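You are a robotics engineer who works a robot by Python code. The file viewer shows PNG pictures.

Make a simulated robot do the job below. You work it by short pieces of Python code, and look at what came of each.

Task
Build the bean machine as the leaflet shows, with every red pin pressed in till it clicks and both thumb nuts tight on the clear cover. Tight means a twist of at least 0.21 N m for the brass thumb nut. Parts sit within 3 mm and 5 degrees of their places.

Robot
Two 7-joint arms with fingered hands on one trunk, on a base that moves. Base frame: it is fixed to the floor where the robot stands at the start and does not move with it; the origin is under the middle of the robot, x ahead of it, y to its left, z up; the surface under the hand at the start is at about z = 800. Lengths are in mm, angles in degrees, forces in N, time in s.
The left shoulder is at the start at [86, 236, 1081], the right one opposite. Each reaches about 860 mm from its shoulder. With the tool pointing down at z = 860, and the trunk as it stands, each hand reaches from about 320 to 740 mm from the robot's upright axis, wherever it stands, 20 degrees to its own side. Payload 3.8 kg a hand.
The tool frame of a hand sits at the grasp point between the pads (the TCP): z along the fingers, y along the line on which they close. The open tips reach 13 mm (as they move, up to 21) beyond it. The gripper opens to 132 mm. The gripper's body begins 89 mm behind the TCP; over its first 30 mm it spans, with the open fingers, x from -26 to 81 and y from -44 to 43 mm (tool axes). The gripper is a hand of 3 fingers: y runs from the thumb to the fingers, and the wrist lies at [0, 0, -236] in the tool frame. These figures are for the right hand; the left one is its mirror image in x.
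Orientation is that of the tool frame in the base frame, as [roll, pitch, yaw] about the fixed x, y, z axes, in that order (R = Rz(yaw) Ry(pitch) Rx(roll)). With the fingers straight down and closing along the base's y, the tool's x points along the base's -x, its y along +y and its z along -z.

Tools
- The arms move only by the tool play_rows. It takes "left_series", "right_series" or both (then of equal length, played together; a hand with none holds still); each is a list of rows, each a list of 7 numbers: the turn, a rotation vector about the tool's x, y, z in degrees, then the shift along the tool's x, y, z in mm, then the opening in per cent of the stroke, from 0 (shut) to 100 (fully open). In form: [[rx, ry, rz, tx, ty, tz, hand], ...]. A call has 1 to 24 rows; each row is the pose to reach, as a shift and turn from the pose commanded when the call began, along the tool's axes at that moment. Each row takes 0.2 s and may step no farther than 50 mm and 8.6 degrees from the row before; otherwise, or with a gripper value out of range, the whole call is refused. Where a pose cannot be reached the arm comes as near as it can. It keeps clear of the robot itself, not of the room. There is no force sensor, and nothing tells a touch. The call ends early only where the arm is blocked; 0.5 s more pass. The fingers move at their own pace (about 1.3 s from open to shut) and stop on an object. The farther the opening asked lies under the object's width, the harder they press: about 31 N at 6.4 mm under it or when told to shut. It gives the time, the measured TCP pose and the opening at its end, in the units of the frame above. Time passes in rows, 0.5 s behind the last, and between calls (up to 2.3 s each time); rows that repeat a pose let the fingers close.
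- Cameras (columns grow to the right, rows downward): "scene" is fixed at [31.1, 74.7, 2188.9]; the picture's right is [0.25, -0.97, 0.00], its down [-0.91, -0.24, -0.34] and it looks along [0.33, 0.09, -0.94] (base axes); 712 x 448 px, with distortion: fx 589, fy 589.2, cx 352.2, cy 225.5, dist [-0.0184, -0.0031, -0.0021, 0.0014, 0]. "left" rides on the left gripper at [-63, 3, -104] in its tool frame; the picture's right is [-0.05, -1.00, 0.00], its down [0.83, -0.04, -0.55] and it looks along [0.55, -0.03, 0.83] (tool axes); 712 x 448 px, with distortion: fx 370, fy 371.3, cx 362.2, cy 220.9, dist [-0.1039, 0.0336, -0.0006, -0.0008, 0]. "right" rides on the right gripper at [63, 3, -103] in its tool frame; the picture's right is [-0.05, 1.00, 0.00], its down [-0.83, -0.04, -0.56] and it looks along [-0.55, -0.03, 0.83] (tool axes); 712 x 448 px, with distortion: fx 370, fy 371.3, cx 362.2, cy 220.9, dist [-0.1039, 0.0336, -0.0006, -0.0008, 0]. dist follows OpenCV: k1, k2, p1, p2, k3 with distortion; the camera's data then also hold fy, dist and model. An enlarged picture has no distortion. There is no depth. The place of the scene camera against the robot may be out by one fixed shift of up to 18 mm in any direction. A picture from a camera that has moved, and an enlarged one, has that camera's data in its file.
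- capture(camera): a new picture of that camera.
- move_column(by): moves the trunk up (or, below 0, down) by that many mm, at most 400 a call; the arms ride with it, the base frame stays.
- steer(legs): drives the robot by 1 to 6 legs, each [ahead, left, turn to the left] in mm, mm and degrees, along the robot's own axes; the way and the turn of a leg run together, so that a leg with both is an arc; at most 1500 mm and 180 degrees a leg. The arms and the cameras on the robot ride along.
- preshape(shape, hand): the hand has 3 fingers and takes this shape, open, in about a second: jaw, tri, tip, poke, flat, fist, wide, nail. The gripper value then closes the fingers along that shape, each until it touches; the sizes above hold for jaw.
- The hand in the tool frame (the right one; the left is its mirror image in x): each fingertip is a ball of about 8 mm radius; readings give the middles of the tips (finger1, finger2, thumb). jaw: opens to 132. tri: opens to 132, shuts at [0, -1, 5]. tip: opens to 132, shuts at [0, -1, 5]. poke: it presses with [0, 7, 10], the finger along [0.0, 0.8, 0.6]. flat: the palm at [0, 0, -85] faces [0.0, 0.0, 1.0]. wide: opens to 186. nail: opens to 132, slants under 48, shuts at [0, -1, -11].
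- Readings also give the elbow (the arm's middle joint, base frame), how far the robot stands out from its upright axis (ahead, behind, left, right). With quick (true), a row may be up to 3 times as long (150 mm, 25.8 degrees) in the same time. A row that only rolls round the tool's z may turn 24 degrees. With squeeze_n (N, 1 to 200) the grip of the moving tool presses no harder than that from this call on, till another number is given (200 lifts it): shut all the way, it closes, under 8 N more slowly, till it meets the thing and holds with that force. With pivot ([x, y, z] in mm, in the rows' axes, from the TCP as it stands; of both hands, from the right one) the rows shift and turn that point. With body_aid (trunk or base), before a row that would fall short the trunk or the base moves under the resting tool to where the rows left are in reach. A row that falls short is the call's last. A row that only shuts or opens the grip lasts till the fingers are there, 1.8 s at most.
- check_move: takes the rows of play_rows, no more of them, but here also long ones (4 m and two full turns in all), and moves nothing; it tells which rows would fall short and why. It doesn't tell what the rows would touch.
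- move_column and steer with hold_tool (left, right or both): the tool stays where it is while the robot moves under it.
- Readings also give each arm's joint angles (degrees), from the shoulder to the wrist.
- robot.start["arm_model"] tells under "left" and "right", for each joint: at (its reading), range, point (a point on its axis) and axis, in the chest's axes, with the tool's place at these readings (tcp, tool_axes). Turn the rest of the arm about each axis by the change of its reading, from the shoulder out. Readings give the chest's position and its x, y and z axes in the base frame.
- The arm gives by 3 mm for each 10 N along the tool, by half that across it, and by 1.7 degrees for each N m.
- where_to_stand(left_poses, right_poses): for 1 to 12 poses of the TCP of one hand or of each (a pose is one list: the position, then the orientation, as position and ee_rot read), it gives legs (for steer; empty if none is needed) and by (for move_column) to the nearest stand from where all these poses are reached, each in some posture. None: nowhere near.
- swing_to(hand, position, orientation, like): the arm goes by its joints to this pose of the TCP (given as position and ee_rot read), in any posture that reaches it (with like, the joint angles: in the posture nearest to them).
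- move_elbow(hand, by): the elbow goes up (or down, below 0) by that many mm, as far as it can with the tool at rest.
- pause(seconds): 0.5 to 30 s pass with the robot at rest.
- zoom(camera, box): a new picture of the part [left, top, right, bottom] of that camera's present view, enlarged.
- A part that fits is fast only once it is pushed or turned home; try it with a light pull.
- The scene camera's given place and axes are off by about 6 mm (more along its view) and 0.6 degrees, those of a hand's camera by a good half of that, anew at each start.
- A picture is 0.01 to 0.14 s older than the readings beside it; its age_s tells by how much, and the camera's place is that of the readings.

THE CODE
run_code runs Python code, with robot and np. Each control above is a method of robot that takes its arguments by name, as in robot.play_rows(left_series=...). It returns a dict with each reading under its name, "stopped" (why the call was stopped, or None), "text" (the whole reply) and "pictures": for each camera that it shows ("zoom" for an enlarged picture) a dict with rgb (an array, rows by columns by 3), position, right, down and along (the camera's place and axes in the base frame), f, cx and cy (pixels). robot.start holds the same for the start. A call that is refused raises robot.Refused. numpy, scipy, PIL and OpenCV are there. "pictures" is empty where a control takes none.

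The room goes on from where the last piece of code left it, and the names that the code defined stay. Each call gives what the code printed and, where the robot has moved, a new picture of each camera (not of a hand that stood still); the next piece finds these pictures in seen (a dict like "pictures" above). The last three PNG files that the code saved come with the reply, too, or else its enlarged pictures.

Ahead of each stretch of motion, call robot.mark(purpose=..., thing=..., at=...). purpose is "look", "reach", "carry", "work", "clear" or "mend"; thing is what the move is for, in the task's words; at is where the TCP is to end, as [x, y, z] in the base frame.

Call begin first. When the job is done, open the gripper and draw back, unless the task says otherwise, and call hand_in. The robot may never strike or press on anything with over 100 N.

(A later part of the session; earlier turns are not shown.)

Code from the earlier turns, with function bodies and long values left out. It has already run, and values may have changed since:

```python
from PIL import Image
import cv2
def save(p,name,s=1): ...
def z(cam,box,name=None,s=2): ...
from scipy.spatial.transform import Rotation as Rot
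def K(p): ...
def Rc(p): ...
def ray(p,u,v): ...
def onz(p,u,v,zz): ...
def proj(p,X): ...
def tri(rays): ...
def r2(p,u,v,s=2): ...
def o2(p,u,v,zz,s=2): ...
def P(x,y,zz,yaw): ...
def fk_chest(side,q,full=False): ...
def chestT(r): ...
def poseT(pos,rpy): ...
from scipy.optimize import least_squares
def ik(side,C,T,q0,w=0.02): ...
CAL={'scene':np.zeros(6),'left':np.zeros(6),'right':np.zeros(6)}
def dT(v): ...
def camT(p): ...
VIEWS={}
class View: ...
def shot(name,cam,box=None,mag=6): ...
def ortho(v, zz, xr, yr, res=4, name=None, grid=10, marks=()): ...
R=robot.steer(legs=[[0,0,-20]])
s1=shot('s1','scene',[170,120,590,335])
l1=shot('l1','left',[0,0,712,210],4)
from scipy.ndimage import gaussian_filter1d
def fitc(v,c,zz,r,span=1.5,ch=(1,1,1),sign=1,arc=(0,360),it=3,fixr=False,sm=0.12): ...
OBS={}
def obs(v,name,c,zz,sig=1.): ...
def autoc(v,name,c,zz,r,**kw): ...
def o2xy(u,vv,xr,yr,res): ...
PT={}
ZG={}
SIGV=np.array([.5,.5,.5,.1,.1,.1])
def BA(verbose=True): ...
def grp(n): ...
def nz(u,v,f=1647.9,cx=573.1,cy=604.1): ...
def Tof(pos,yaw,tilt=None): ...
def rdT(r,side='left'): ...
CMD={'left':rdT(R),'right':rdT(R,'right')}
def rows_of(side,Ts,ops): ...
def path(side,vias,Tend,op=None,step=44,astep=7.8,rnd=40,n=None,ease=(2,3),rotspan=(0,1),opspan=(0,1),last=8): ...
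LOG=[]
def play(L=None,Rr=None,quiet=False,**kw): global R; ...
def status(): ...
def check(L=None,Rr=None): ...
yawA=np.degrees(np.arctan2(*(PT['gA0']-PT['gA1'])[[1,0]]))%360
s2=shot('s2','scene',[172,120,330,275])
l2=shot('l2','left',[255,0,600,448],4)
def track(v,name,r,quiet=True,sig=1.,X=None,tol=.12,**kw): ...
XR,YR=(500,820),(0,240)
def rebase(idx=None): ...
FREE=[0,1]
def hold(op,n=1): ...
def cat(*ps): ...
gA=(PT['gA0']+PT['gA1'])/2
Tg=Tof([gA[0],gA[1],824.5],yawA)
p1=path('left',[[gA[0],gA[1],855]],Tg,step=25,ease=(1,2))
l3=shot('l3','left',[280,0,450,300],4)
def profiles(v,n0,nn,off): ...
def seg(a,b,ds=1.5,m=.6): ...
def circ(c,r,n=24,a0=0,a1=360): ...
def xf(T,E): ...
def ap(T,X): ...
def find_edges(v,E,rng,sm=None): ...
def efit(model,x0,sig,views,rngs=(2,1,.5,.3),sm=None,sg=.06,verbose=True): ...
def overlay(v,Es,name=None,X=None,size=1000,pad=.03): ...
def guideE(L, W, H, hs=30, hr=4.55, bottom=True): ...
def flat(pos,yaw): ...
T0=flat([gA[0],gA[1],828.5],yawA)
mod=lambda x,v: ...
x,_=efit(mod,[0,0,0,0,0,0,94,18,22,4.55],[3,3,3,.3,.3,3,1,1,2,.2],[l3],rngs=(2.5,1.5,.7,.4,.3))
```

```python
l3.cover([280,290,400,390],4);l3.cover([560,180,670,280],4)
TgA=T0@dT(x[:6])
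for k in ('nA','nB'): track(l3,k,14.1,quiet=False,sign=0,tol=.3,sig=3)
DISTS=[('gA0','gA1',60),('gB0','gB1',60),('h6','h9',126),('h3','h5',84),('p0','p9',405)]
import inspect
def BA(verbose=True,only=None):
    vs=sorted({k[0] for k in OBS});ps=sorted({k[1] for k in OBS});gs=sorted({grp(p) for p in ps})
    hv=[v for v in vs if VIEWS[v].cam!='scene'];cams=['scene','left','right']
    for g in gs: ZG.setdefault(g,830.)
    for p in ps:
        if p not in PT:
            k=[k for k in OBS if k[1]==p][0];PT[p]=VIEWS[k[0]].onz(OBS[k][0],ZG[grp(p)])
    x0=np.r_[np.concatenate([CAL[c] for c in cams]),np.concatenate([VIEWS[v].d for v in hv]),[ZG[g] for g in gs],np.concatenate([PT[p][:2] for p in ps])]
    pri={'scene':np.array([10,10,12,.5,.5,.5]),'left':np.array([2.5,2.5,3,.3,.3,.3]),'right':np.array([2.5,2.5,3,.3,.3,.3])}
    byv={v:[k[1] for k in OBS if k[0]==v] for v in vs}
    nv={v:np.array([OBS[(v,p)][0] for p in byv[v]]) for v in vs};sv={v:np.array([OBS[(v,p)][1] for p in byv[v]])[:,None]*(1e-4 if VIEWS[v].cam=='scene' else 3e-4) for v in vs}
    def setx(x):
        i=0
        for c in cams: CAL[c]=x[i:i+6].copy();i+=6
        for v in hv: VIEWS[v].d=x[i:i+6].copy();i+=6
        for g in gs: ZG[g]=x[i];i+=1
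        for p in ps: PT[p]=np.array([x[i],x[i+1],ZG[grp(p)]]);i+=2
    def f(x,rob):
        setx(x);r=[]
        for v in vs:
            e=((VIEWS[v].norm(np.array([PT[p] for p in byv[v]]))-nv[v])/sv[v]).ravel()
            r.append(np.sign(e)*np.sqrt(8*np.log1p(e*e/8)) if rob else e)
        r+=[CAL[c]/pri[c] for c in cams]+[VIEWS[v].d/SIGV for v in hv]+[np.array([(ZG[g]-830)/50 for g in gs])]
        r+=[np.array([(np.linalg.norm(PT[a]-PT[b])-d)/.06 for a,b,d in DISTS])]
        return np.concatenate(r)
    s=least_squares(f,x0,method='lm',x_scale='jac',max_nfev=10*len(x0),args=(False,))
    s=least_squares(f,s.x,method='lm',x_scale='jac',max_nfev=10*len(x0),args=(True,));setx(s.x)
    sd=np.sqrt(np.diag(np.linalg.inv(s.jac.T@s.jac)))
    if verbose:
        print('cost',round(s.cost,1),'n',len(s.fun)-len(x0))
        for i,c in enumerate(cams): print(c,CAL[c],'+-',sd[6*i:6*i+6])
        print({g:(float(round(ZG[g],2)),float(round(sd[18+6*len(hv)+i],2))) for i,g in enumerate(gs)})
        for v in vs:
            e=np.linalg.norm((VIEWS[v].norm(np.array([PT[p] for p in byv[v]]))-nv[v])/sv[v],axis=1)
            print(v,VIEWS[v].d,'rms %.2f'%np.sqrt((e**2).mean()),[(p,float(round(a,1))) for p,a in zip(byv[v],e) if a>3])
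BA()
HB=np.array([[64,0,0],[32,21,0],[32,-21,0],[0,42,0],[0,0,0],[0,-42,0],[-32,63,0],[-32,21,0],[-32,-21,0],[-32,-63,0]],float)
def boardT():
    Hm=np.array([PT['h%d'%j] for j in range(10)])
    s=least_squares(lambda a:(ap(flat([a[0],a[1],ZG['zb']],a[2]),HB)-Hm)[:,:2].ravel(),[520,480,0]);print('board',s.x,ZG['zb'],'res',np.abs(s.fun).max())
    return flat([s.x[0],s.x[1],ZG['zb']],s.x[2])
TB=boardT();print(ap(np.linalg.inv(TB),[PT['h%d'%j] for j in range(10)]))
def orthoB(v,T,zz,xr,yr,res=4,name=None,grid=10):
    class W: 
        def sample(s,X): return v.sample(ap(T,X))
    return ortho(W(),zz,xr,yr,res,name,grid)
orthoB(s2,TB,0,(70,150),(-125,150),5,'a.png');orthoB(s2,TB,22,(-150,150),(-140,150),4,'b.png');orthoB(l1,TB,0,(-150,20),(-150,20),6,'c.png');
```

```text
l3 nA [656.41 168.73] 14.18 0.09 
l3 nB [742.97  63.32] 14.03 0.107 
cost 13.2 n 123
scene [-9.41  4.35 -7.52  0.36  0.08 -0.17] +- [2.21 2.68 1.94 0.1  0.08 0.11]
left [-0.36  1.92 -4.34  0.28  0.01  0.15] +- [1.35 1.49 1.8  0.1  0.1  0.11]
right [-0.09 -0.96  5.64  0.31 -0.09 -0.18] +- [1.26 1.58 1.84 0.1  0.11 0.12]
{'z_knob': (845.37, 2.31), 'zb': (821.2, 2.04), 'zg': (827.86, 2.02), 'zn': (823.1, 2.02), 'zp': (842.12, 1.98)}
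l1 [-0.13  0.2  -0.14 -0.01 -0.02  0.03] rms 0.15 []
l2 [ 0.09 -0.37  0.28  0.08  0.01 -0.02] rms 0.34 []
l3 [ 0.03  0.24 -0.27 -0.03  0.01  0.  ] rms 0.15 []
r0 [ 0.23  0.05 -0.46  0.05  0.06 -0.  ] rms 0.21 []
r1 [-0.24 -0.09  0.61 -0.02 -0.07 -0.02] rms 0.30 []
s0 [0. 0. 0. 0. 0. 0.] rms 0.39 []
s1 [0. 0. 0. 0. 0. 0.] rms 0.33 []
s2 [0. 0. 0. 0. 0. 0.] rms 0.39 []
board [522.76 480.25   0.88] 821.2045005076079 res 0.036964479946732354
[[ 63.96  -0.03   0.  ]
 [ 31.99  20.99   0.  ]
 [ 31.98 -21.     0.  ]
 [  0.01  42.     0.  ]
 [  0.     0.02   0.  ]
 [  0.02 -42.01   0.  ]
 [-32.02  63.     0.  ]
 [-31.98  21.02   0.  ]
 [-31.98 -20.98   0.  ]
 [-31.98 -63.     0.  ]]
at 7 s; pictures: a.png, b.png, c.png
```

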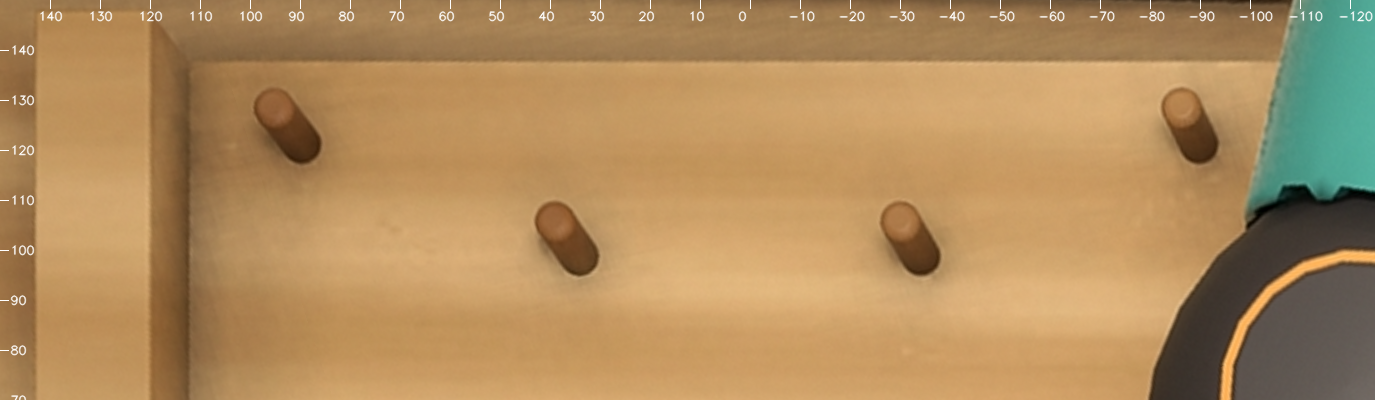

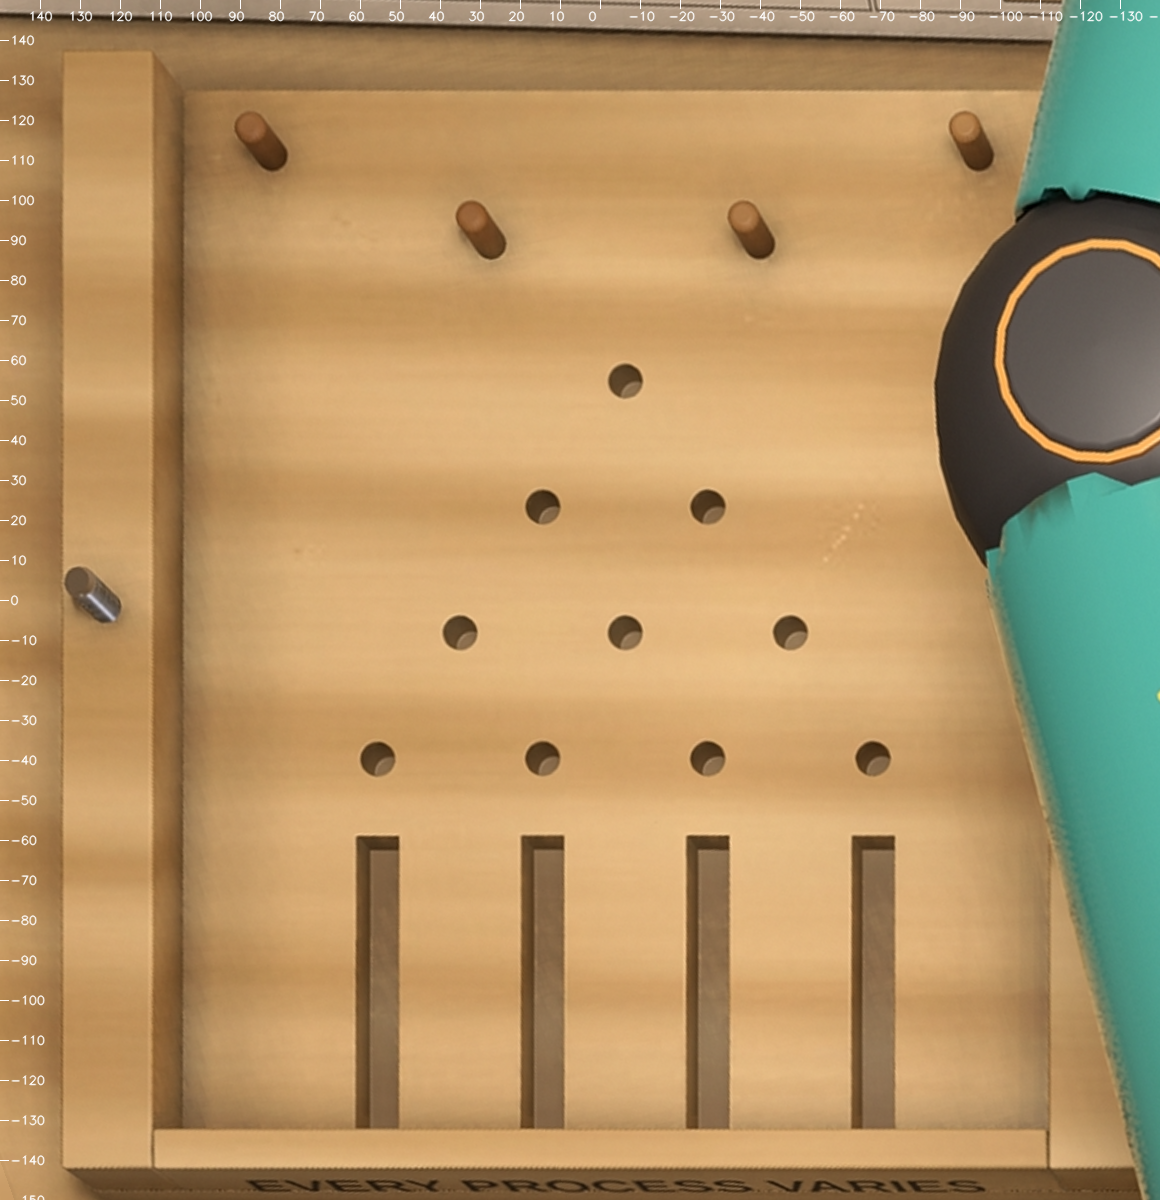

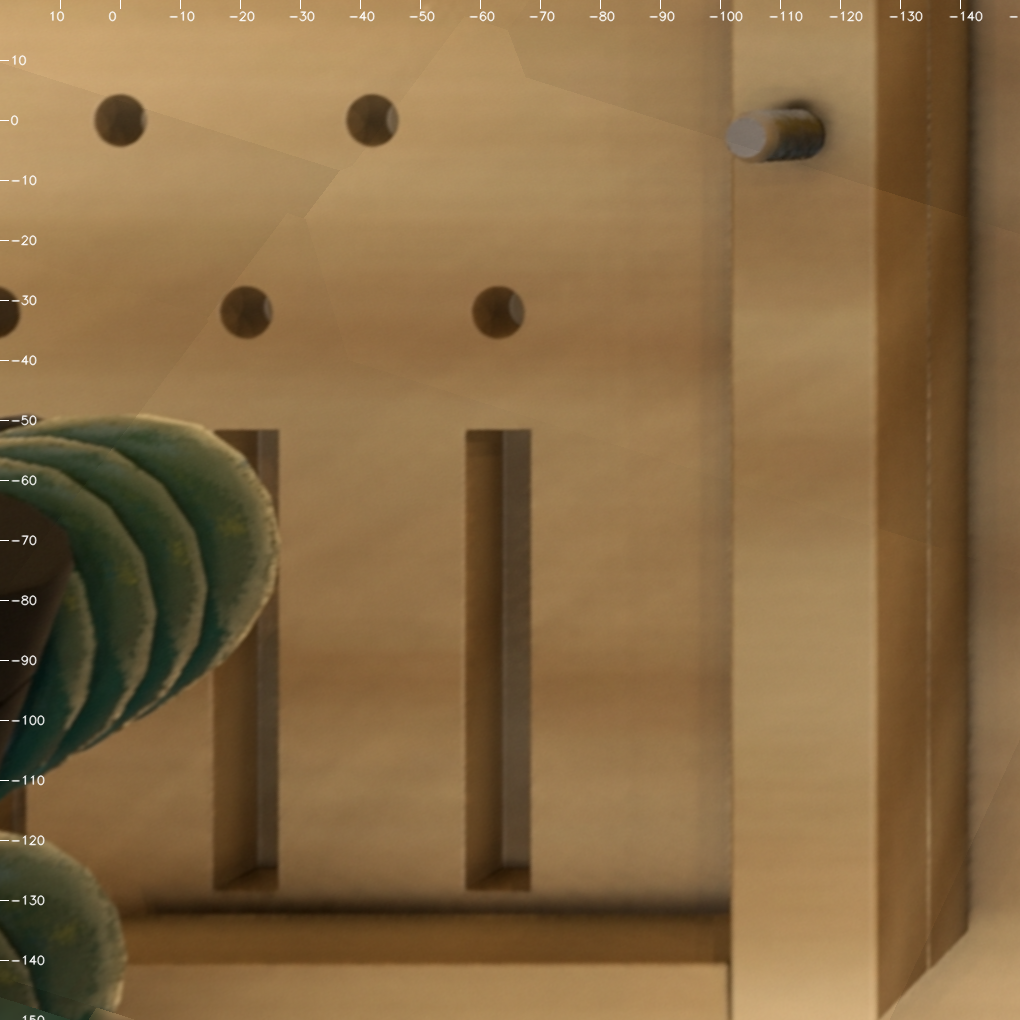

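```python
def cylE(cb,c,r,z0,z1,top=True,base=True,ch=0.,n=14,sides=True):
    """upright cylinder at c seen from cb (same frame): silhouettes, near base arc, top"""
    d=np.array(cb[:2])-np.array(c[:2]);a=np.degrees(np.arctan2(d[1],d[0]));b=np.degrees(np.arccos(min(1,r/np.linalg.norm(d))));E=[]
    if sides:
        for s_ in (1,-1):
            q=np.array(c[:2])+r*np.array([np.cos(np.radians(a+s_*b)),np.sin(np.radians(a+s_*b))]);E.append(seg([*q,z0],[*q,z1-ch],8))
    if base: E.append(circ([c[0],c[1],z0],r,n,a-b+5,a+b-5))
    if top: E.append(circ([c[0],c[1],z1-ch],r,n,a+b+5,a+360-b-5) if ch==0 else circ([c[0],c[1],z1],r-ch,2*n))
    return np.vstack(E)
def camB(v,T): return ap(np.linalg.inv(T),v.T()[:3,3])
def mod(x,v):
    cb=camB(v,TB);E=[]
    for s_ in (1,-1):
        for i in (0,2): E.append(cylE(cb,[x[i],s_*x[i+1]],x[4],0,x[5],ch=x[6]))
    return xf(TB,np.vstack(E))
xd,_=efit(mod,[121.3,89.7,98.7,34,3.8,16,1],[1,1,1,1,.3,2,.3],[s2],rngs=(1,.7,.5,.5),sg=.1)
overlay(s2,[mod(xd,s2)],'a.png',pad=.006,size=1400)
print(np.hypot(xd[0]-xd[2],xd[1]-xd[3]),np.degrees(np.arctan2(xd[0]-xd[2],xd[1]-xd[3])))
def mod(x,v):
    E=[]
    for y in ((63,21,-21,-63) if v is s2 else (-63,)):
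        E+=[seg([x[0],y-x[2]/2,0],[x[0],y+x[2]/2,0],8),seg([x[0],y-x[2]/2,0],[-120,y-x[2]/2,0],20),seg([x[0],y+x[2]/2,0],[-120,y+x[2]/2,0],20),seg([x[0],y-x[2]/2+1,-x[3]],[x[0],y-x[2]/2+5,-x[3]],5),seg([x[0]-8,y+x[2]/2,-x[3]],[-110,y+x[2]/2,-x[3]],12)]
        if v is l1: E.append(seg([x[1],y-x[2]/2,0],[x[1],y+x[2]/2,0],8))
    return xf(TB,np.vstack(E))
xs,_=efit(mod,[-51.5,-128.5,10.8,11],[1,1,.5,2],[s2,l1],rngs=(1,.7,.5,.5),sg=.1)
def mod(x,v):
    yi,yo,h,xb,xf_,xi=x
    if v is s2: E=[seg([-130,yi,h],[130,yi,h],30),seg([-130,yo,h],[130,yo,h],30),seg([-120,yi,0],[130,yi,0],30),seg([xb,-100,0],[xb,100,0],30),seg([xb,yi,h],[xb,yo,h],10),seg([xf_,-100,h],[xf_,130,h],30),seg([xi,-100,h],[xi,100,h],30),seg([-130,-yi,h],[-90,-yi,h],10)]
    else: E=[seg([-130,-yi,h],[30,-yi,h],30),seg([-130,-yo,h],[30,-yo,h],30),seg([xi,-100,h],[xi,-10,h],20),seg([xf_,-120,h],[xf_,-10,h],20)]
    return xf(TB,np.vstack(E))
xr_,_=efit(mod,[112,134.5,22,138,-142,-132],[1,1,2,1,1,1],[s2,l1],rngs=(1.5,1,.7,.5),sg=.1)
def mod(x,v):
    cb=camB(v,TB);return xf(TB,np.vstack([cylE(cb,[x[0],s_*x[1]],x[2],xr_[2],x[3],ch=x[4]) for s_ in {'s2':(1,),'s1':(1,-1),'l1':(-1,)}[v.name]]))
xst,_=efit(mod,[-2,123,3.9,39,.8],[1,1,.3,2,.3],[s2,s1,l1],rngs=(1,.7,.5,.5),sg=.1)
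overlay(l1,[mod(xst,l1)],'b.png',pad=.01,size=600);
```

```text
efit [121.26  89.72  98.8   34.15   3.89  16.16   0.03] +- [0.04 0.03 0.04 0.03 0.02 0.08 0.04] med 0.066 inl 188/232
59.93530361519173 22.009153691913777
efit [ -51.55 -128.28   10.97   10.89] +- [0.03 0.09 0.03 0.09] med 0.040 inl 317/333
efit [ 112.24  134.65   21.16  137.76 -141.62 -132.27] +- [0.03 0.03 0.05 0.04 0.04 0.04] med 0.066 inl 235/300
efit [ -1.91 123.45   3.88  41.14   0.94] +- [0.03 0.03 0.03 0.09 0.04] med 0.132 inl 118/232
at 7 s; pictures: a.png, b.png
```

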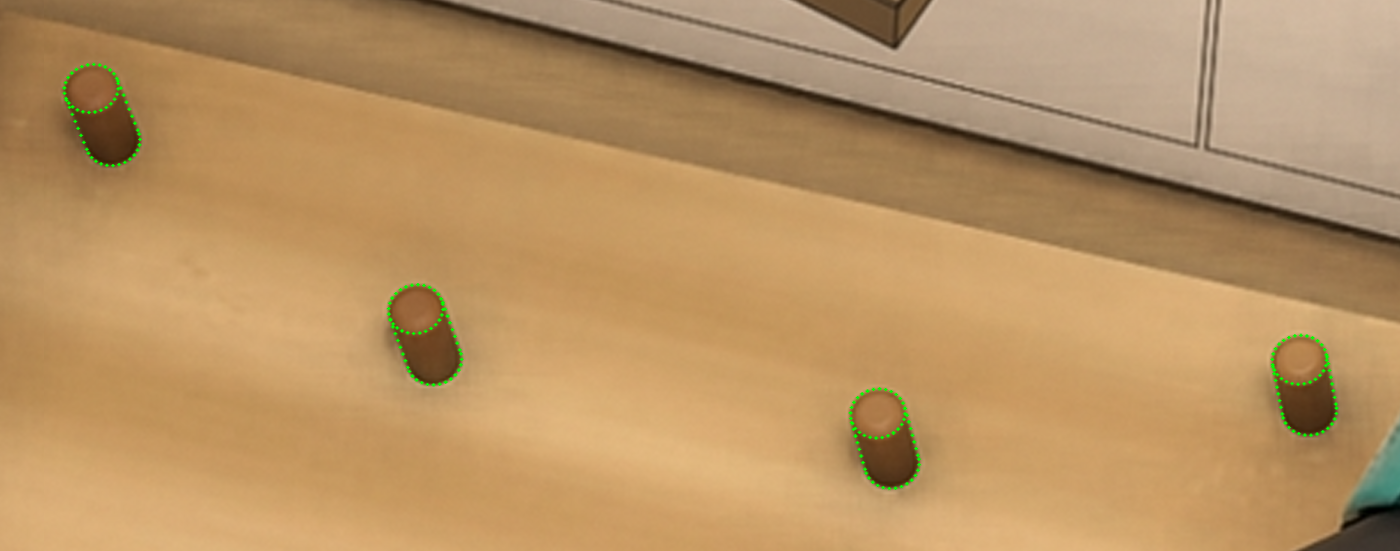

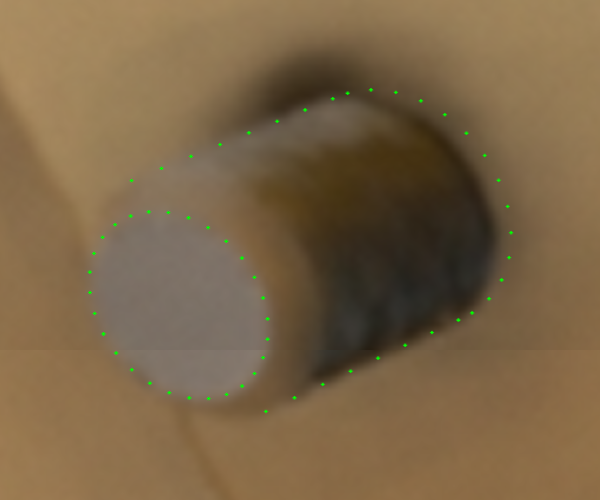

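```python
MN=np.linalg.inv(rdT(R))@l3.T0;print(MN[:3,3])
def Mc(): return MN@dT(CAL['left'])
def inhand(v,T): return Mc()@np.linalg.inv(v.T())@T
mod=lambda x,v:xf(TgA@dT(x[:6]),guideE(94,17.8,20,30,4.57))
x,_=efit(mod,np.zeros(6),[3,3,3,.3,.3,3],[l3],rngs=(1.5,.7,.4,.3));TgA=TgA@dT(x)
GH=inhand(l3,TgA);print(GH)
def GT(side,zz): return TB@flat([110.03,side*61.94,20+zz],248 if side>0 else 292)
Th=GT(1,24)@np.linalg.inv(GH);print(Th)
p1=path('left',[[738,163,895],[622,205,908],[618,490,905]],Th,rnd=70,rotspan=(.12,.9));print(len(p1[0]));print(np.array([T[:3,3] for T in p1[0]]).round());check(p1)
```

```text
[ -62.78    4.01 -102.88]
efit [-0.48  0.1   0.51  0.16  0.04  0.05] +- [0.03 0.02 0.08 0.21 0.08 0.03] med 0.054 inl 183/204
[[ 1.    0.   -0.   -1.13]
 [ 0.   -1.    0.    1.56]
 [-0.   -0.   -1.   -3.13]
 [ 0.    0.    0.    1.  ]]
[[ -0.36  -0.93  -0.   632.87]
 [ -0.93   0.36   0.   542.28]
 [ -0.     0.    -1.   862.07]
 [  0.     0.     0.     1.  ]]
15
[[742. 162. 838.]
 [737. 164. 865.]
 [711. 173. 893.]
 [674. 187. 902.]
 [641. 211. 906.]
 [624. 247. 907.]
 [621. 288. 907.]
 [620. 329. 907.]
 [620. 370. 906.]
 [619. 411. 906.]
 [619. 452. 904.]
 [622. 492. 894.]
 [626. 519. 881.]
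 [631. 535. 868.]
 [633. 542. 862.]]
every row is in reach
left fingertips at the last pose, as now bent (base frame): [[625.0, 558.0, 856.0], [617.0, 536.0, 856.0], [648.0, 536.0, 858.0]]
at 7 s; pictures: scene
```

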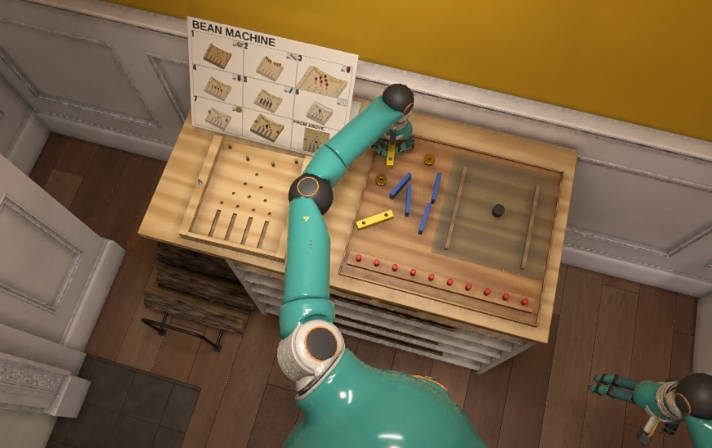

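```python
MN=np.linalg.inv(rdT(robot.start))@camT(robot.start['pictures']['left']);print(MN[:3,3])
print((np.linalg.inv(rdT(R))@camT(R['pictures']['left']))[:3,3] if 'left' in R['pictures'] else R['pictures'].keys())
for v in (l1,l2,l3): print((v.T0@np.linalg.inv(MN))[:3,3])
print([l[2][:3,3] for l in LOG])
GH=inhand(l3,TgA);print(GH[:3,3])
Th=GT(1,24)@np.linalg.inv(GH);Th=Tof(Th[:3,3],np.degrees(np.arctan2(Th[1,0],Th[0,0])))
p1=path('left',[[741,162,900],[622,205,908],[618,490,905]],Th,rnd=60,rotspan=(.12,.9))
robot.mark(purpose='carry',thing='first yellow guide',at=Th[:3,3].tolist())
play(p1)
```

```text
[ -62.6     1.81 -104.2 ]
dict_keys([])
[ 471.35  221.37 1083.43]
[736.54 163.33 884.08]
[742.33 163.82 823.57]
[array([ 471.6,  220.6, 1084.7]), array([737.5, 161.3, 884.4]), array([742.8, 161.5, 824.7])]
[-1.27 -0.8  -4.26]
t 10.1 cmd [630.61 542.99 860.95] rd-cmd [-1.41  0.21 -1.65] [-0.2  -0.24  0.05] w 14.2 tips [[-12.3, 12.9, 4.6], [12.2, 12.6, 4.8], [-0.1, -15.2, 3.6]] q [66, 101, -58, 50, -69, 82, -33]
at 10 s; pictures: scene, left
```

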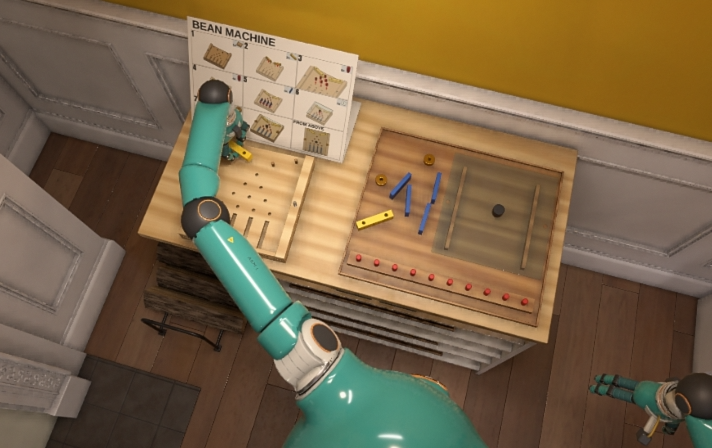

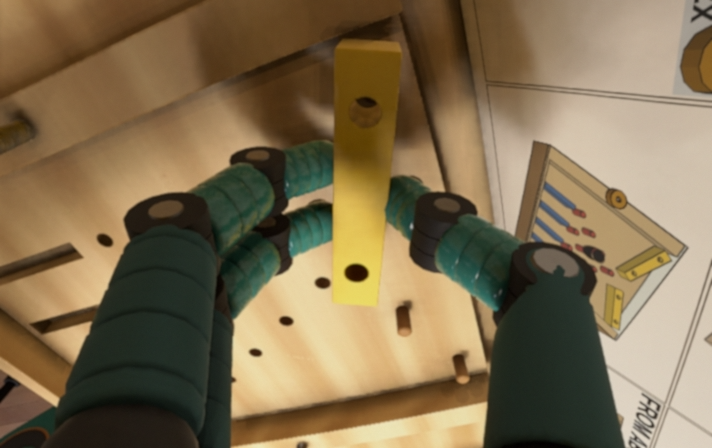

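```python
FREE.append(len(LOG)-1)
l4=shot('l4','left',[0,0,520,448],4)
def handmask(v,extra=()):
    im=cv2.GaussianBlur(v.full['rgb'].astype(np.float32),(0,0),1.2);r,g,b=im[...,0],im[...,1],im[...,2]
    m=((g>r*.93)&(g>b*.9)).astype(np.uint8)|((r-b<.32*r)&(r<130)).astype(np.uint8)
    m=cv2.morphologyEx(m,cv2.MORPH_OPEN,np.ones((5,5),np.uint8));m=cv2.morphologyEx(m,cv2.MORPH_CLOSE,np.ones((15,15),np.uint8))
    n,lab,st,_=cv2.connectedComponentsWithStats(m);m=np.isin(lab,[i for i in range(1,n) if st[i,4]>1500]).astype(np.uint8)
    for X in extra: cv2.fillConvexPoly(m,cv2.convexHull(v.px(X).astype(np.int32)),1)
    return cv2.dilate(m,np.ones((9,9),np.uint8))
def vis(v,E,mask):
    T=v.T();dep=(E[:,:3]-T[:3,3])@T[:3,2];n=v.norm(E[:,:3]);uv=v.px(E[:,:3]).round().astype(int)
    k=(dep>20)&(np.abs(n[:,0])<1.15)&(np.abs(n[:,1])<.7)&(uv[:,0]>3)&(uv[:,0]<708)&(uv[:,1]>3)&(uv[:,1]<444)
    k[k]=mask[uv[k,1],uv[k,0]]==0;return k
def boxX(L,W,z0,z1): return np.array([[a*L/2,b*W/2,c] for a in (-1,1) for b in (-1,1) for c in (z0,z1)],float)
DW=np.array([[121.26,89.74],[98.8,34.13],[98.8,-34.13],[121.26,-89.74]])
STATE={'holes':set(range(10)),'slots':set(range(4)),'dowels':set(range(4)),'guides':set()}
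SLY=(63,21,-21,-63)
def boardE(cb):
    E=[circ(HB[j],4.35,20) for j in STATE['holes']]
    for j in STATE['slots']:
        y=SLY[j];c=[(-51.55,y-5.48),(-51.55,y+5.48),(-128.4,y+5.48),(-128.4,y-5.48)]
        E+=[seg([*c[i],0],[*c[(i+1)%4],0],(6,16)[i%2],1.5) for i in range(4)]
    for j in STATE['dowels']: E.append(cylE(cb,DW[j],3.92,0,16.1,top=False))
    E.append(seg([137.8,-105,0],[137.8,105,0],30))
    return np.vstack(E)
def fitboard(v,extra=(),sig=(3,3,3,.5,.5,.5),rngs=(3,2,1,.5,.3),T0=None,name=None):
    T0=TB if T0 is None else T0
    mask=handmask(v,extra);E=boardE(camB(v,T0));E=E[vis(v,xf(T0,E),mask)]
    x,sd=efit(lambda x,v:xf(T0@dT(x),E),np.zeros(6),sig,[v],rngs=rngs);T=T0@dT(x)
    if name: overlay(v,[xf(T,E)],name,size=1400)
    return T
Tg4=l4.T()@np.linalg.inv(Mc())@GH
mod=lambda x,v:xf(Tg4@dT(x[:6]),guideE(94,17.8,20,30,4.57))
x,_=efit(mod,np.zeros(6),[2,2,2,2,2,2],[l4],rngs=(1.5,.7,.4,.3));Tg4=Tg4@dT(x)
TB4=fitboard(l4,[ap(Tg4,boxX(94,18,-20,0))],name='a.png')
def rel(Ta,Tb):
    D=np.linalg.inv(Ta)@Tb;return np.r_[D[:3,3],Rot.from_matrix(D[:3,:3]).as_euler('xyz',degrees=True)]
print('guide in board',rel(TB4,Tg4))
overlay(l4,[mod(np.zeros(6),l4)],'b.png');
```

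```text
efit [-0.17 -0.51  0.29  2.02  0.    0.13] +- [0.02 0.02 0.08 0.28 0.08 0.03] med 0.065 inl 182/204
efit [-1.27 -0.4  -1.02  0.02  0.01 -0.04] +- [0.03 0.03 0.03 0.03 0.02 0.02] med 0.047 inl 184/214
guide in board [ 107.69   64.22   42.55    2.5    -0.11 -111.82]
at 10 s; pictures: a.png, b.png
```

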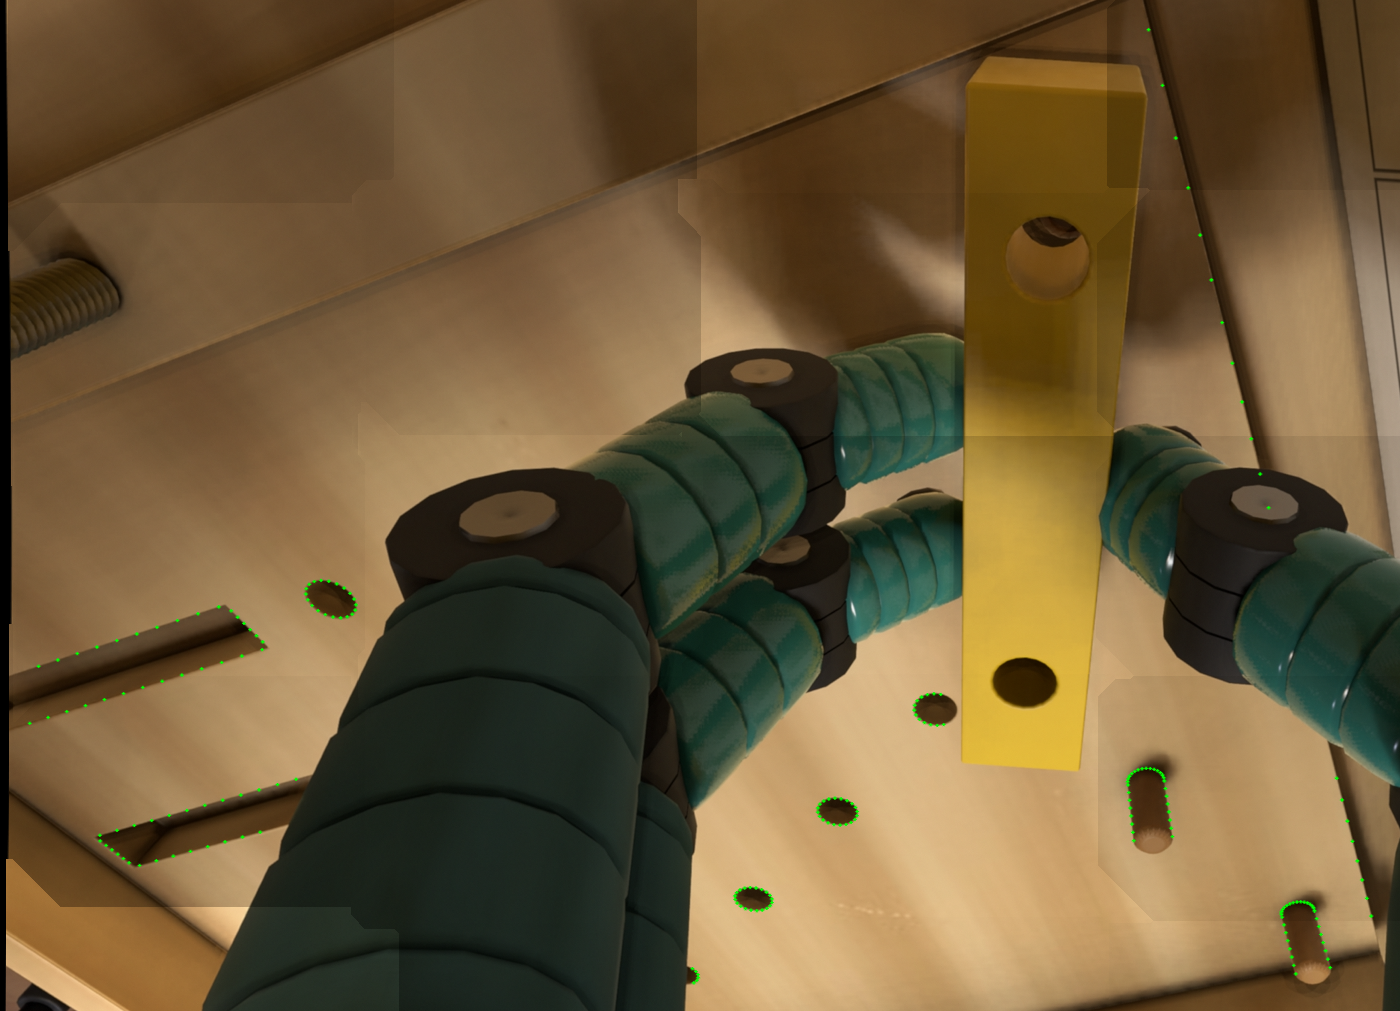

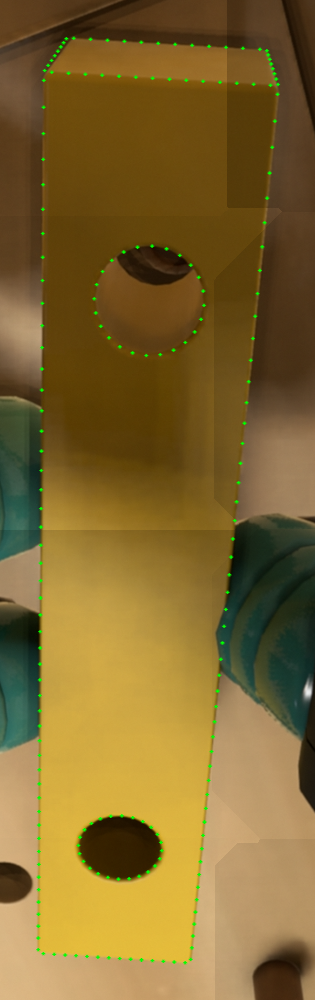

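```python
def addboard(v,T,js=(0,4,6,9)):
    for j in js: OBS[(v.name,'h%d'%j)]=(v.norm(ap(T,HB[j])),1.5)
addboard(l4,TB4)
def cmd_for(v,Tnow,Twant):
    """command that brings a held thing seen at Tnow (view v) to Twant"""
    Tt=v.T()@np.linalg.inv(Mc())
    return v.cmd@np.linalg.inv(Tt)@Twant@np.linalg.inv(Tnow)@Tt
l4.cmd=CMD['left'].copy();l3.cmd=LOG[2][1].copy();l2.cmd=LOG[1][1].copy()
_shot=shot
def shot(name,cam,box=None,mag=6):
    v=_shot(name,cam,box,mag);v.cmd=CMD['left'].copy();v.logi=len(LOG)-1;return v
def GTb(side,zz): return flat([110.03,side*61.94,20+zz],248 if side>0 else 292)
Tn=cmd_for(l4,Tg4,TB4@GTb(1,19.2));print(rel(CMD['left'],Tn))
robot.mark(purpose='carry',thing='first yellow guide',at=Tn[:3,3].tolist())
play(path('left',[],Tn,n=2,ease=(0,0)))
def measure_guide(name,Gh,box=(0,0,520,448)):
    v=shot(name,'left',list(box),4);Tg=v.T()@np.linalg.inv(Mc())@Gh
    x,_=efit(lambda x,v:xf(Tg@dT(x),guideE(94,17.8,20,30,4.57)),np.zeros(6),[2,2,2,2,2,2],[v],rngs=(2,1.2,.7,.4,.3));Tg=Tg@dT(x)
    Tb=fitboard(v,[ap(Tg,boxX(94,18,-20,0))]+[ap(TB@GTb(s_,0),boxX(94,18,-20,0)) for s_ in STATE['guides']])
    print('guide in board',rel(Tb,Tg),'bottom holes',ap(np.linalg.inv(Tb)@Tg,[[-30,0,-20],[30,0,-20]]).ravel())
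    overlay(v,[xf(Tg,guideE(94,17.8,20,30,4.57))],'a.png',size=800)
    return v,Tg,Tb
l5,Tg5,TB5=measure_guide('l5',inhand(l4,Tg4))
```

```text
[ 1.23 -2.81  3.35 -2.5  -0.1   0.18]
t 10.8 cmd [632.79 540.84 857.6 ] rd-cmd [-0.29 -0.54 -1.7 ] [ 0.02 -0.22  0.23] w 14.2 tips [[-12.3, 12.9, 4.6], [12.2, 12.6, 4.8], [-0.1, -15.2, 3.6]] q [70, 98, -58, 47, -74, 86, -32]
efit [ 0.01 -0.04 -0.07  0.25 -0.02 -0.  ] +- [0.02 0.02 0.08 0.26 0.08 0.03] med 0.051 inl 178/204
efit [-2.03 -1.14 -0.82 -0.09  0.03  0.12] +- [0.03 0.03 0.03 0.03 0.02 0.02] med 0.054 inl 183/214
guide in board [ 110.95   61.24   39.27    0.14    0.14 -111.84] bottom holes [122.17  89.12  19.34  99.85  33.42  19.2 ]
at 11 s; pictures: scene, left, a.png
```

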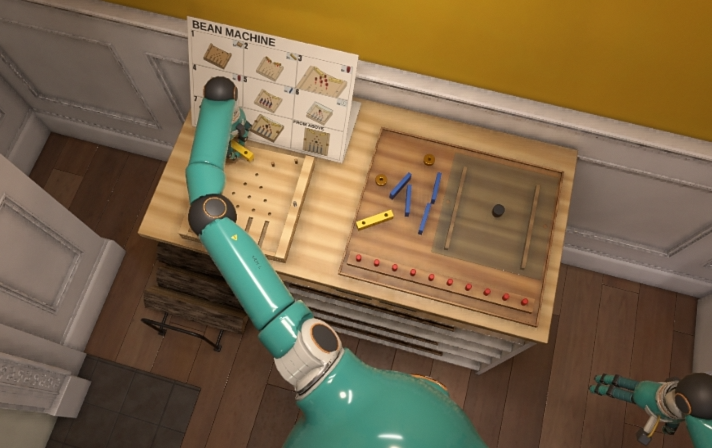

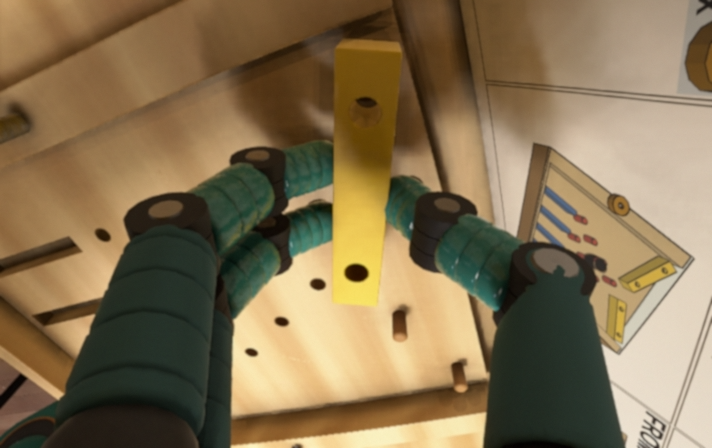

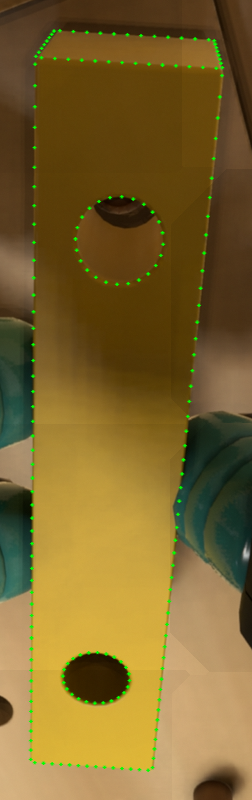

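```python
addboard(l5,TB5)
def shift(d,yaw=0):
    T=CMD['left'].copy();T[:3,3]+=d;T[:3,:3]=Rot.from_euler('z',yaw,degrees=True).as_matrix()@T[:3,:3];return T
Tn=shift(TB[:3,:3]@np.array([-.97,.67,-1.8]),-.1)
play(([Tn],[0]))
l6,Tg6,TB6=measure_guide('l6',inhand(l5,Tg5))
```

```text
t 11.6 cmd [631.81 541.49 855.8 ] rd-cmd [ 0.09  0.51 -2.  ] [-0.   -0.   -0.07] w 14.2 tips [[-12.3, 12.9, 4.6], [12.2, 12.6, 4.8], [-0.1, -15.2, 3.6]] q [69, 98, -58, 47, -73, 85, -33]
efit [-0.    0.    0.01 -0.06  0.01 -0.02] +- [0.02 0.02 0.08 0.27 0.08 0.03] med 0.052 inl 184/204
efit [ 0.1  -1.22 -0.76 -0.03 -0.12  0.03] +- [0.03 0.03 0.03 0.03 0.02 0.02] med 0.049 inl 186/213
guide in board [ 109.85   62.73   37.05    0.09    0.15 -112.26] bottom holes [121.26  90.53  17.12  98.53  35.01  16.97]
at 12 s; pictures: scene, a.png
```

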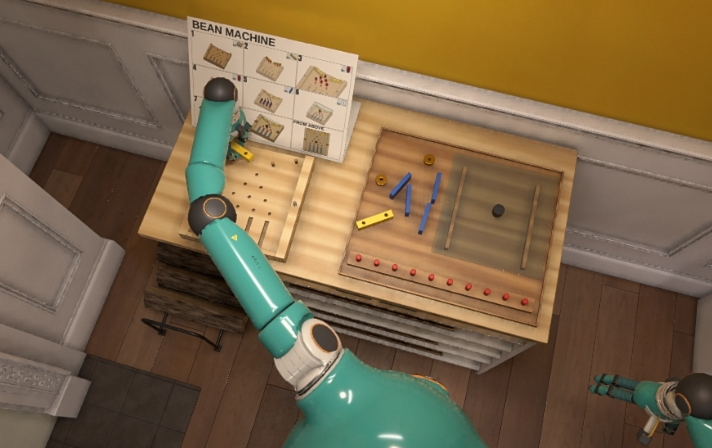

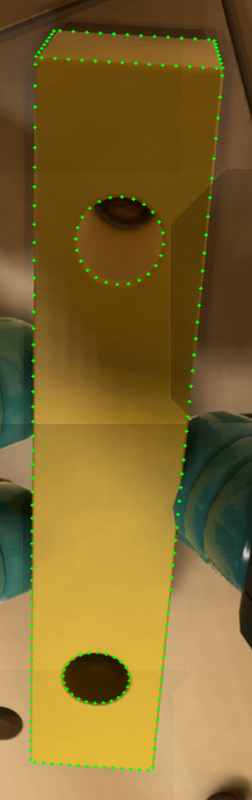

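```python
addboard(l6,TB6)
Tn=shift(TB[:3,:3]@np.array([.1,-.55,-8.]),.15)
play(path('left',[[*Tn[:2,3],CMD['left'][2,3]-1.5]],Tn,n=3,ease=(1,0),rnd=1))
l7,Tg7,TB7=measure_guide('l7',inhand(l6,Tg6))
```

```text
t 12.6 cmd [631.91 540.94 847.8 ] rd-cmd [ 0.29 -0.44 -2.  ] [-0.04 -0.09  0.18] w 14.3 tips [[-12.3, 12.9, 4.6], [12.2, 12.6, 4.8], [-0.1, -15.2, 3.6]] q [68, 98, -58, 47, -73, 84, -32]
efit [-0.02  0.12  0.1  -0.41  0.02 -0.07] +- [0.03 0.02 0.08 0.28 0.09 0.03] med 0.055 inl 182/204
efit [-1.62 -0.9  -0.26 -0.07 -0.02  0.05] +- [0.03 0.03 0.03 0.03 0.02 0.02] med 0.048 inl 159/186
guide in board [ 110.36   61.98   29.47   -0.33    0.15 -111.93] bottom holes [121.48  89.91   9.55  99.08  34.25   9.39]
at 13 s; pictures: scene, left, a.png
```

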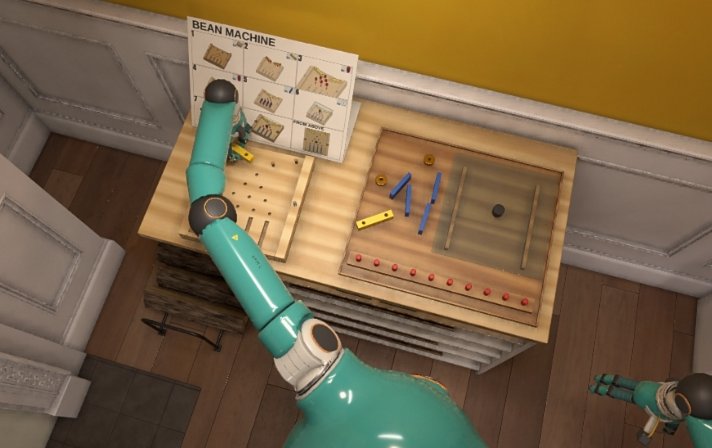

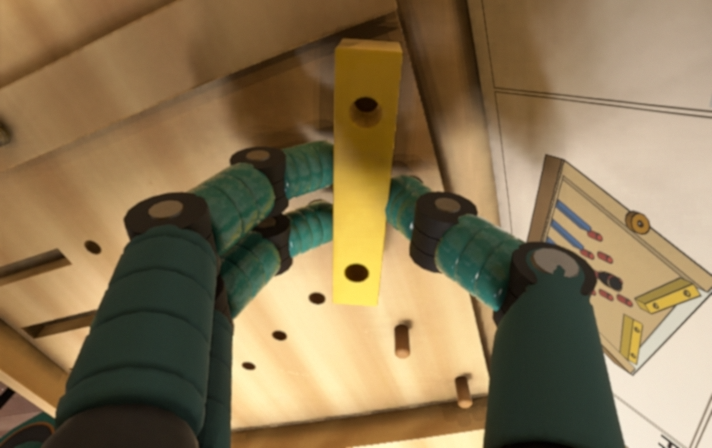

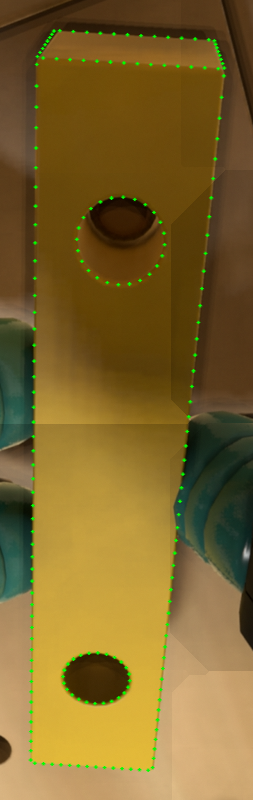

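```python
Tn=shift([0,0,-15.5])
robot.mark(purpose='work',thing='press first yellow guide home',at=Tn[:3,3].tolist())
play(path('left',[],Tn,n=4,ease=(0,1)))
l8,Tg8,TB8=measure_guide('l8',inhand(l7,Tg7))
```

```text
t 13.5 cmd [631.91 540.94 832.3 ] rd-cmd [ 0.29 -0.24  4.6 ] [ 0.11 -0.26  0.28] w 14.8 tips [[-12.3, 12.9, 4.6], [12.2, 12.6, 4.8], [-0.1, -15.2, 3.6]] q [67, 97, -58, 47, -72, 83, -32]
efit [-0.03  0.13  0.33 -0.6  -0.1  -0.23] +- [0.03 0.02 0.08 0.28 0.08 0.03] med 0.052 inl 180/204
efit [-0.78 -0.69 -0.25 -0.17 -0.05  0.14] +- [0.03 0.03 0.03 0.03 0.02 0.02] med 0.042 inl 171/217
guide in board [ 110.63   61.8    20.77   -0.81    0.21 -112.12] bottom holes [121.69  89.77   0.88  99.1   34.18   0.66]
at 14 s; pictures: scene, left, a.png
```

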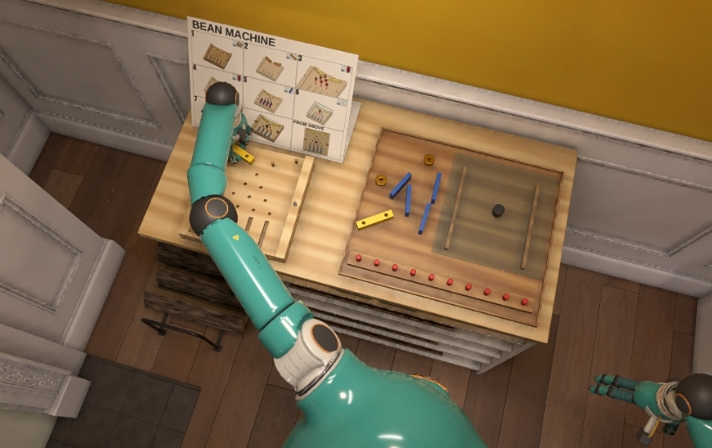

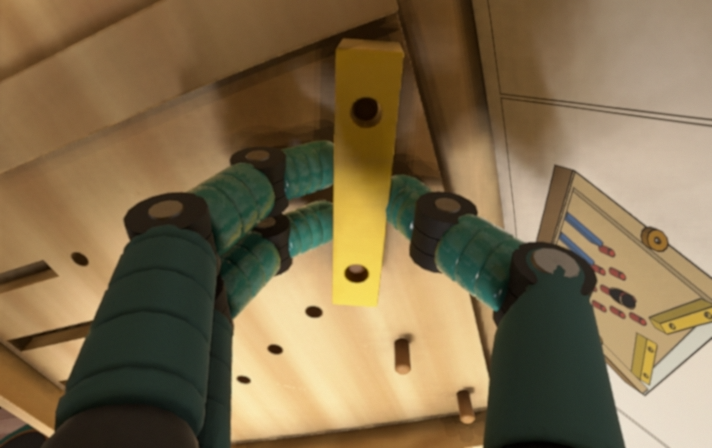

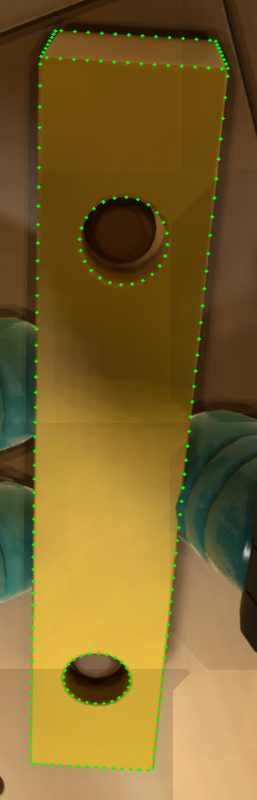

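```python
Tn=shift([0,0,8.6])
robot.mark(purpose='work',thing='light pull on first yellow guide',at=Tn[:3,3].tolist())
play(path('left',[],Tn,n=2,ease=(0,0)))
l9,Tg9,TB9=measure_guide('l9',inhand(l8,Tg8))
```

```text
t 14.3 cmd [631.91 540.94 840.9 ] rd-cmd [-0.31 -0.94 -0.8 ] [ 0.05 -0.13  0.28] w 14.8 tips [[-12.3, 12.9, 4.6], [12.2, 12.6, 4.8], [0.3, -16.8, 3.0]] q [68, 97, -58, 47, -73, 84, -32]
efit [ 0.04 -0.   -0.25  0.11  0.2   0.11] +- [0.03 0.02 0.08 0.28 0.09 0.03] med 0.048 inl 178/204
efit [-0.84 -2.04 -0.89  0.   -0.01  0.09] +- [0.03 0.03 0.03 0.03 0.02 0.02] med 0.043 inl 179/222
guide in board [ 110.51   61.54   23.49   -0.85    0.24 -112.12] bottom holes [121.56  89.52   3.62  98.96  33.93   3.37]
at 14 s; pictures: scene, left, a.png
```

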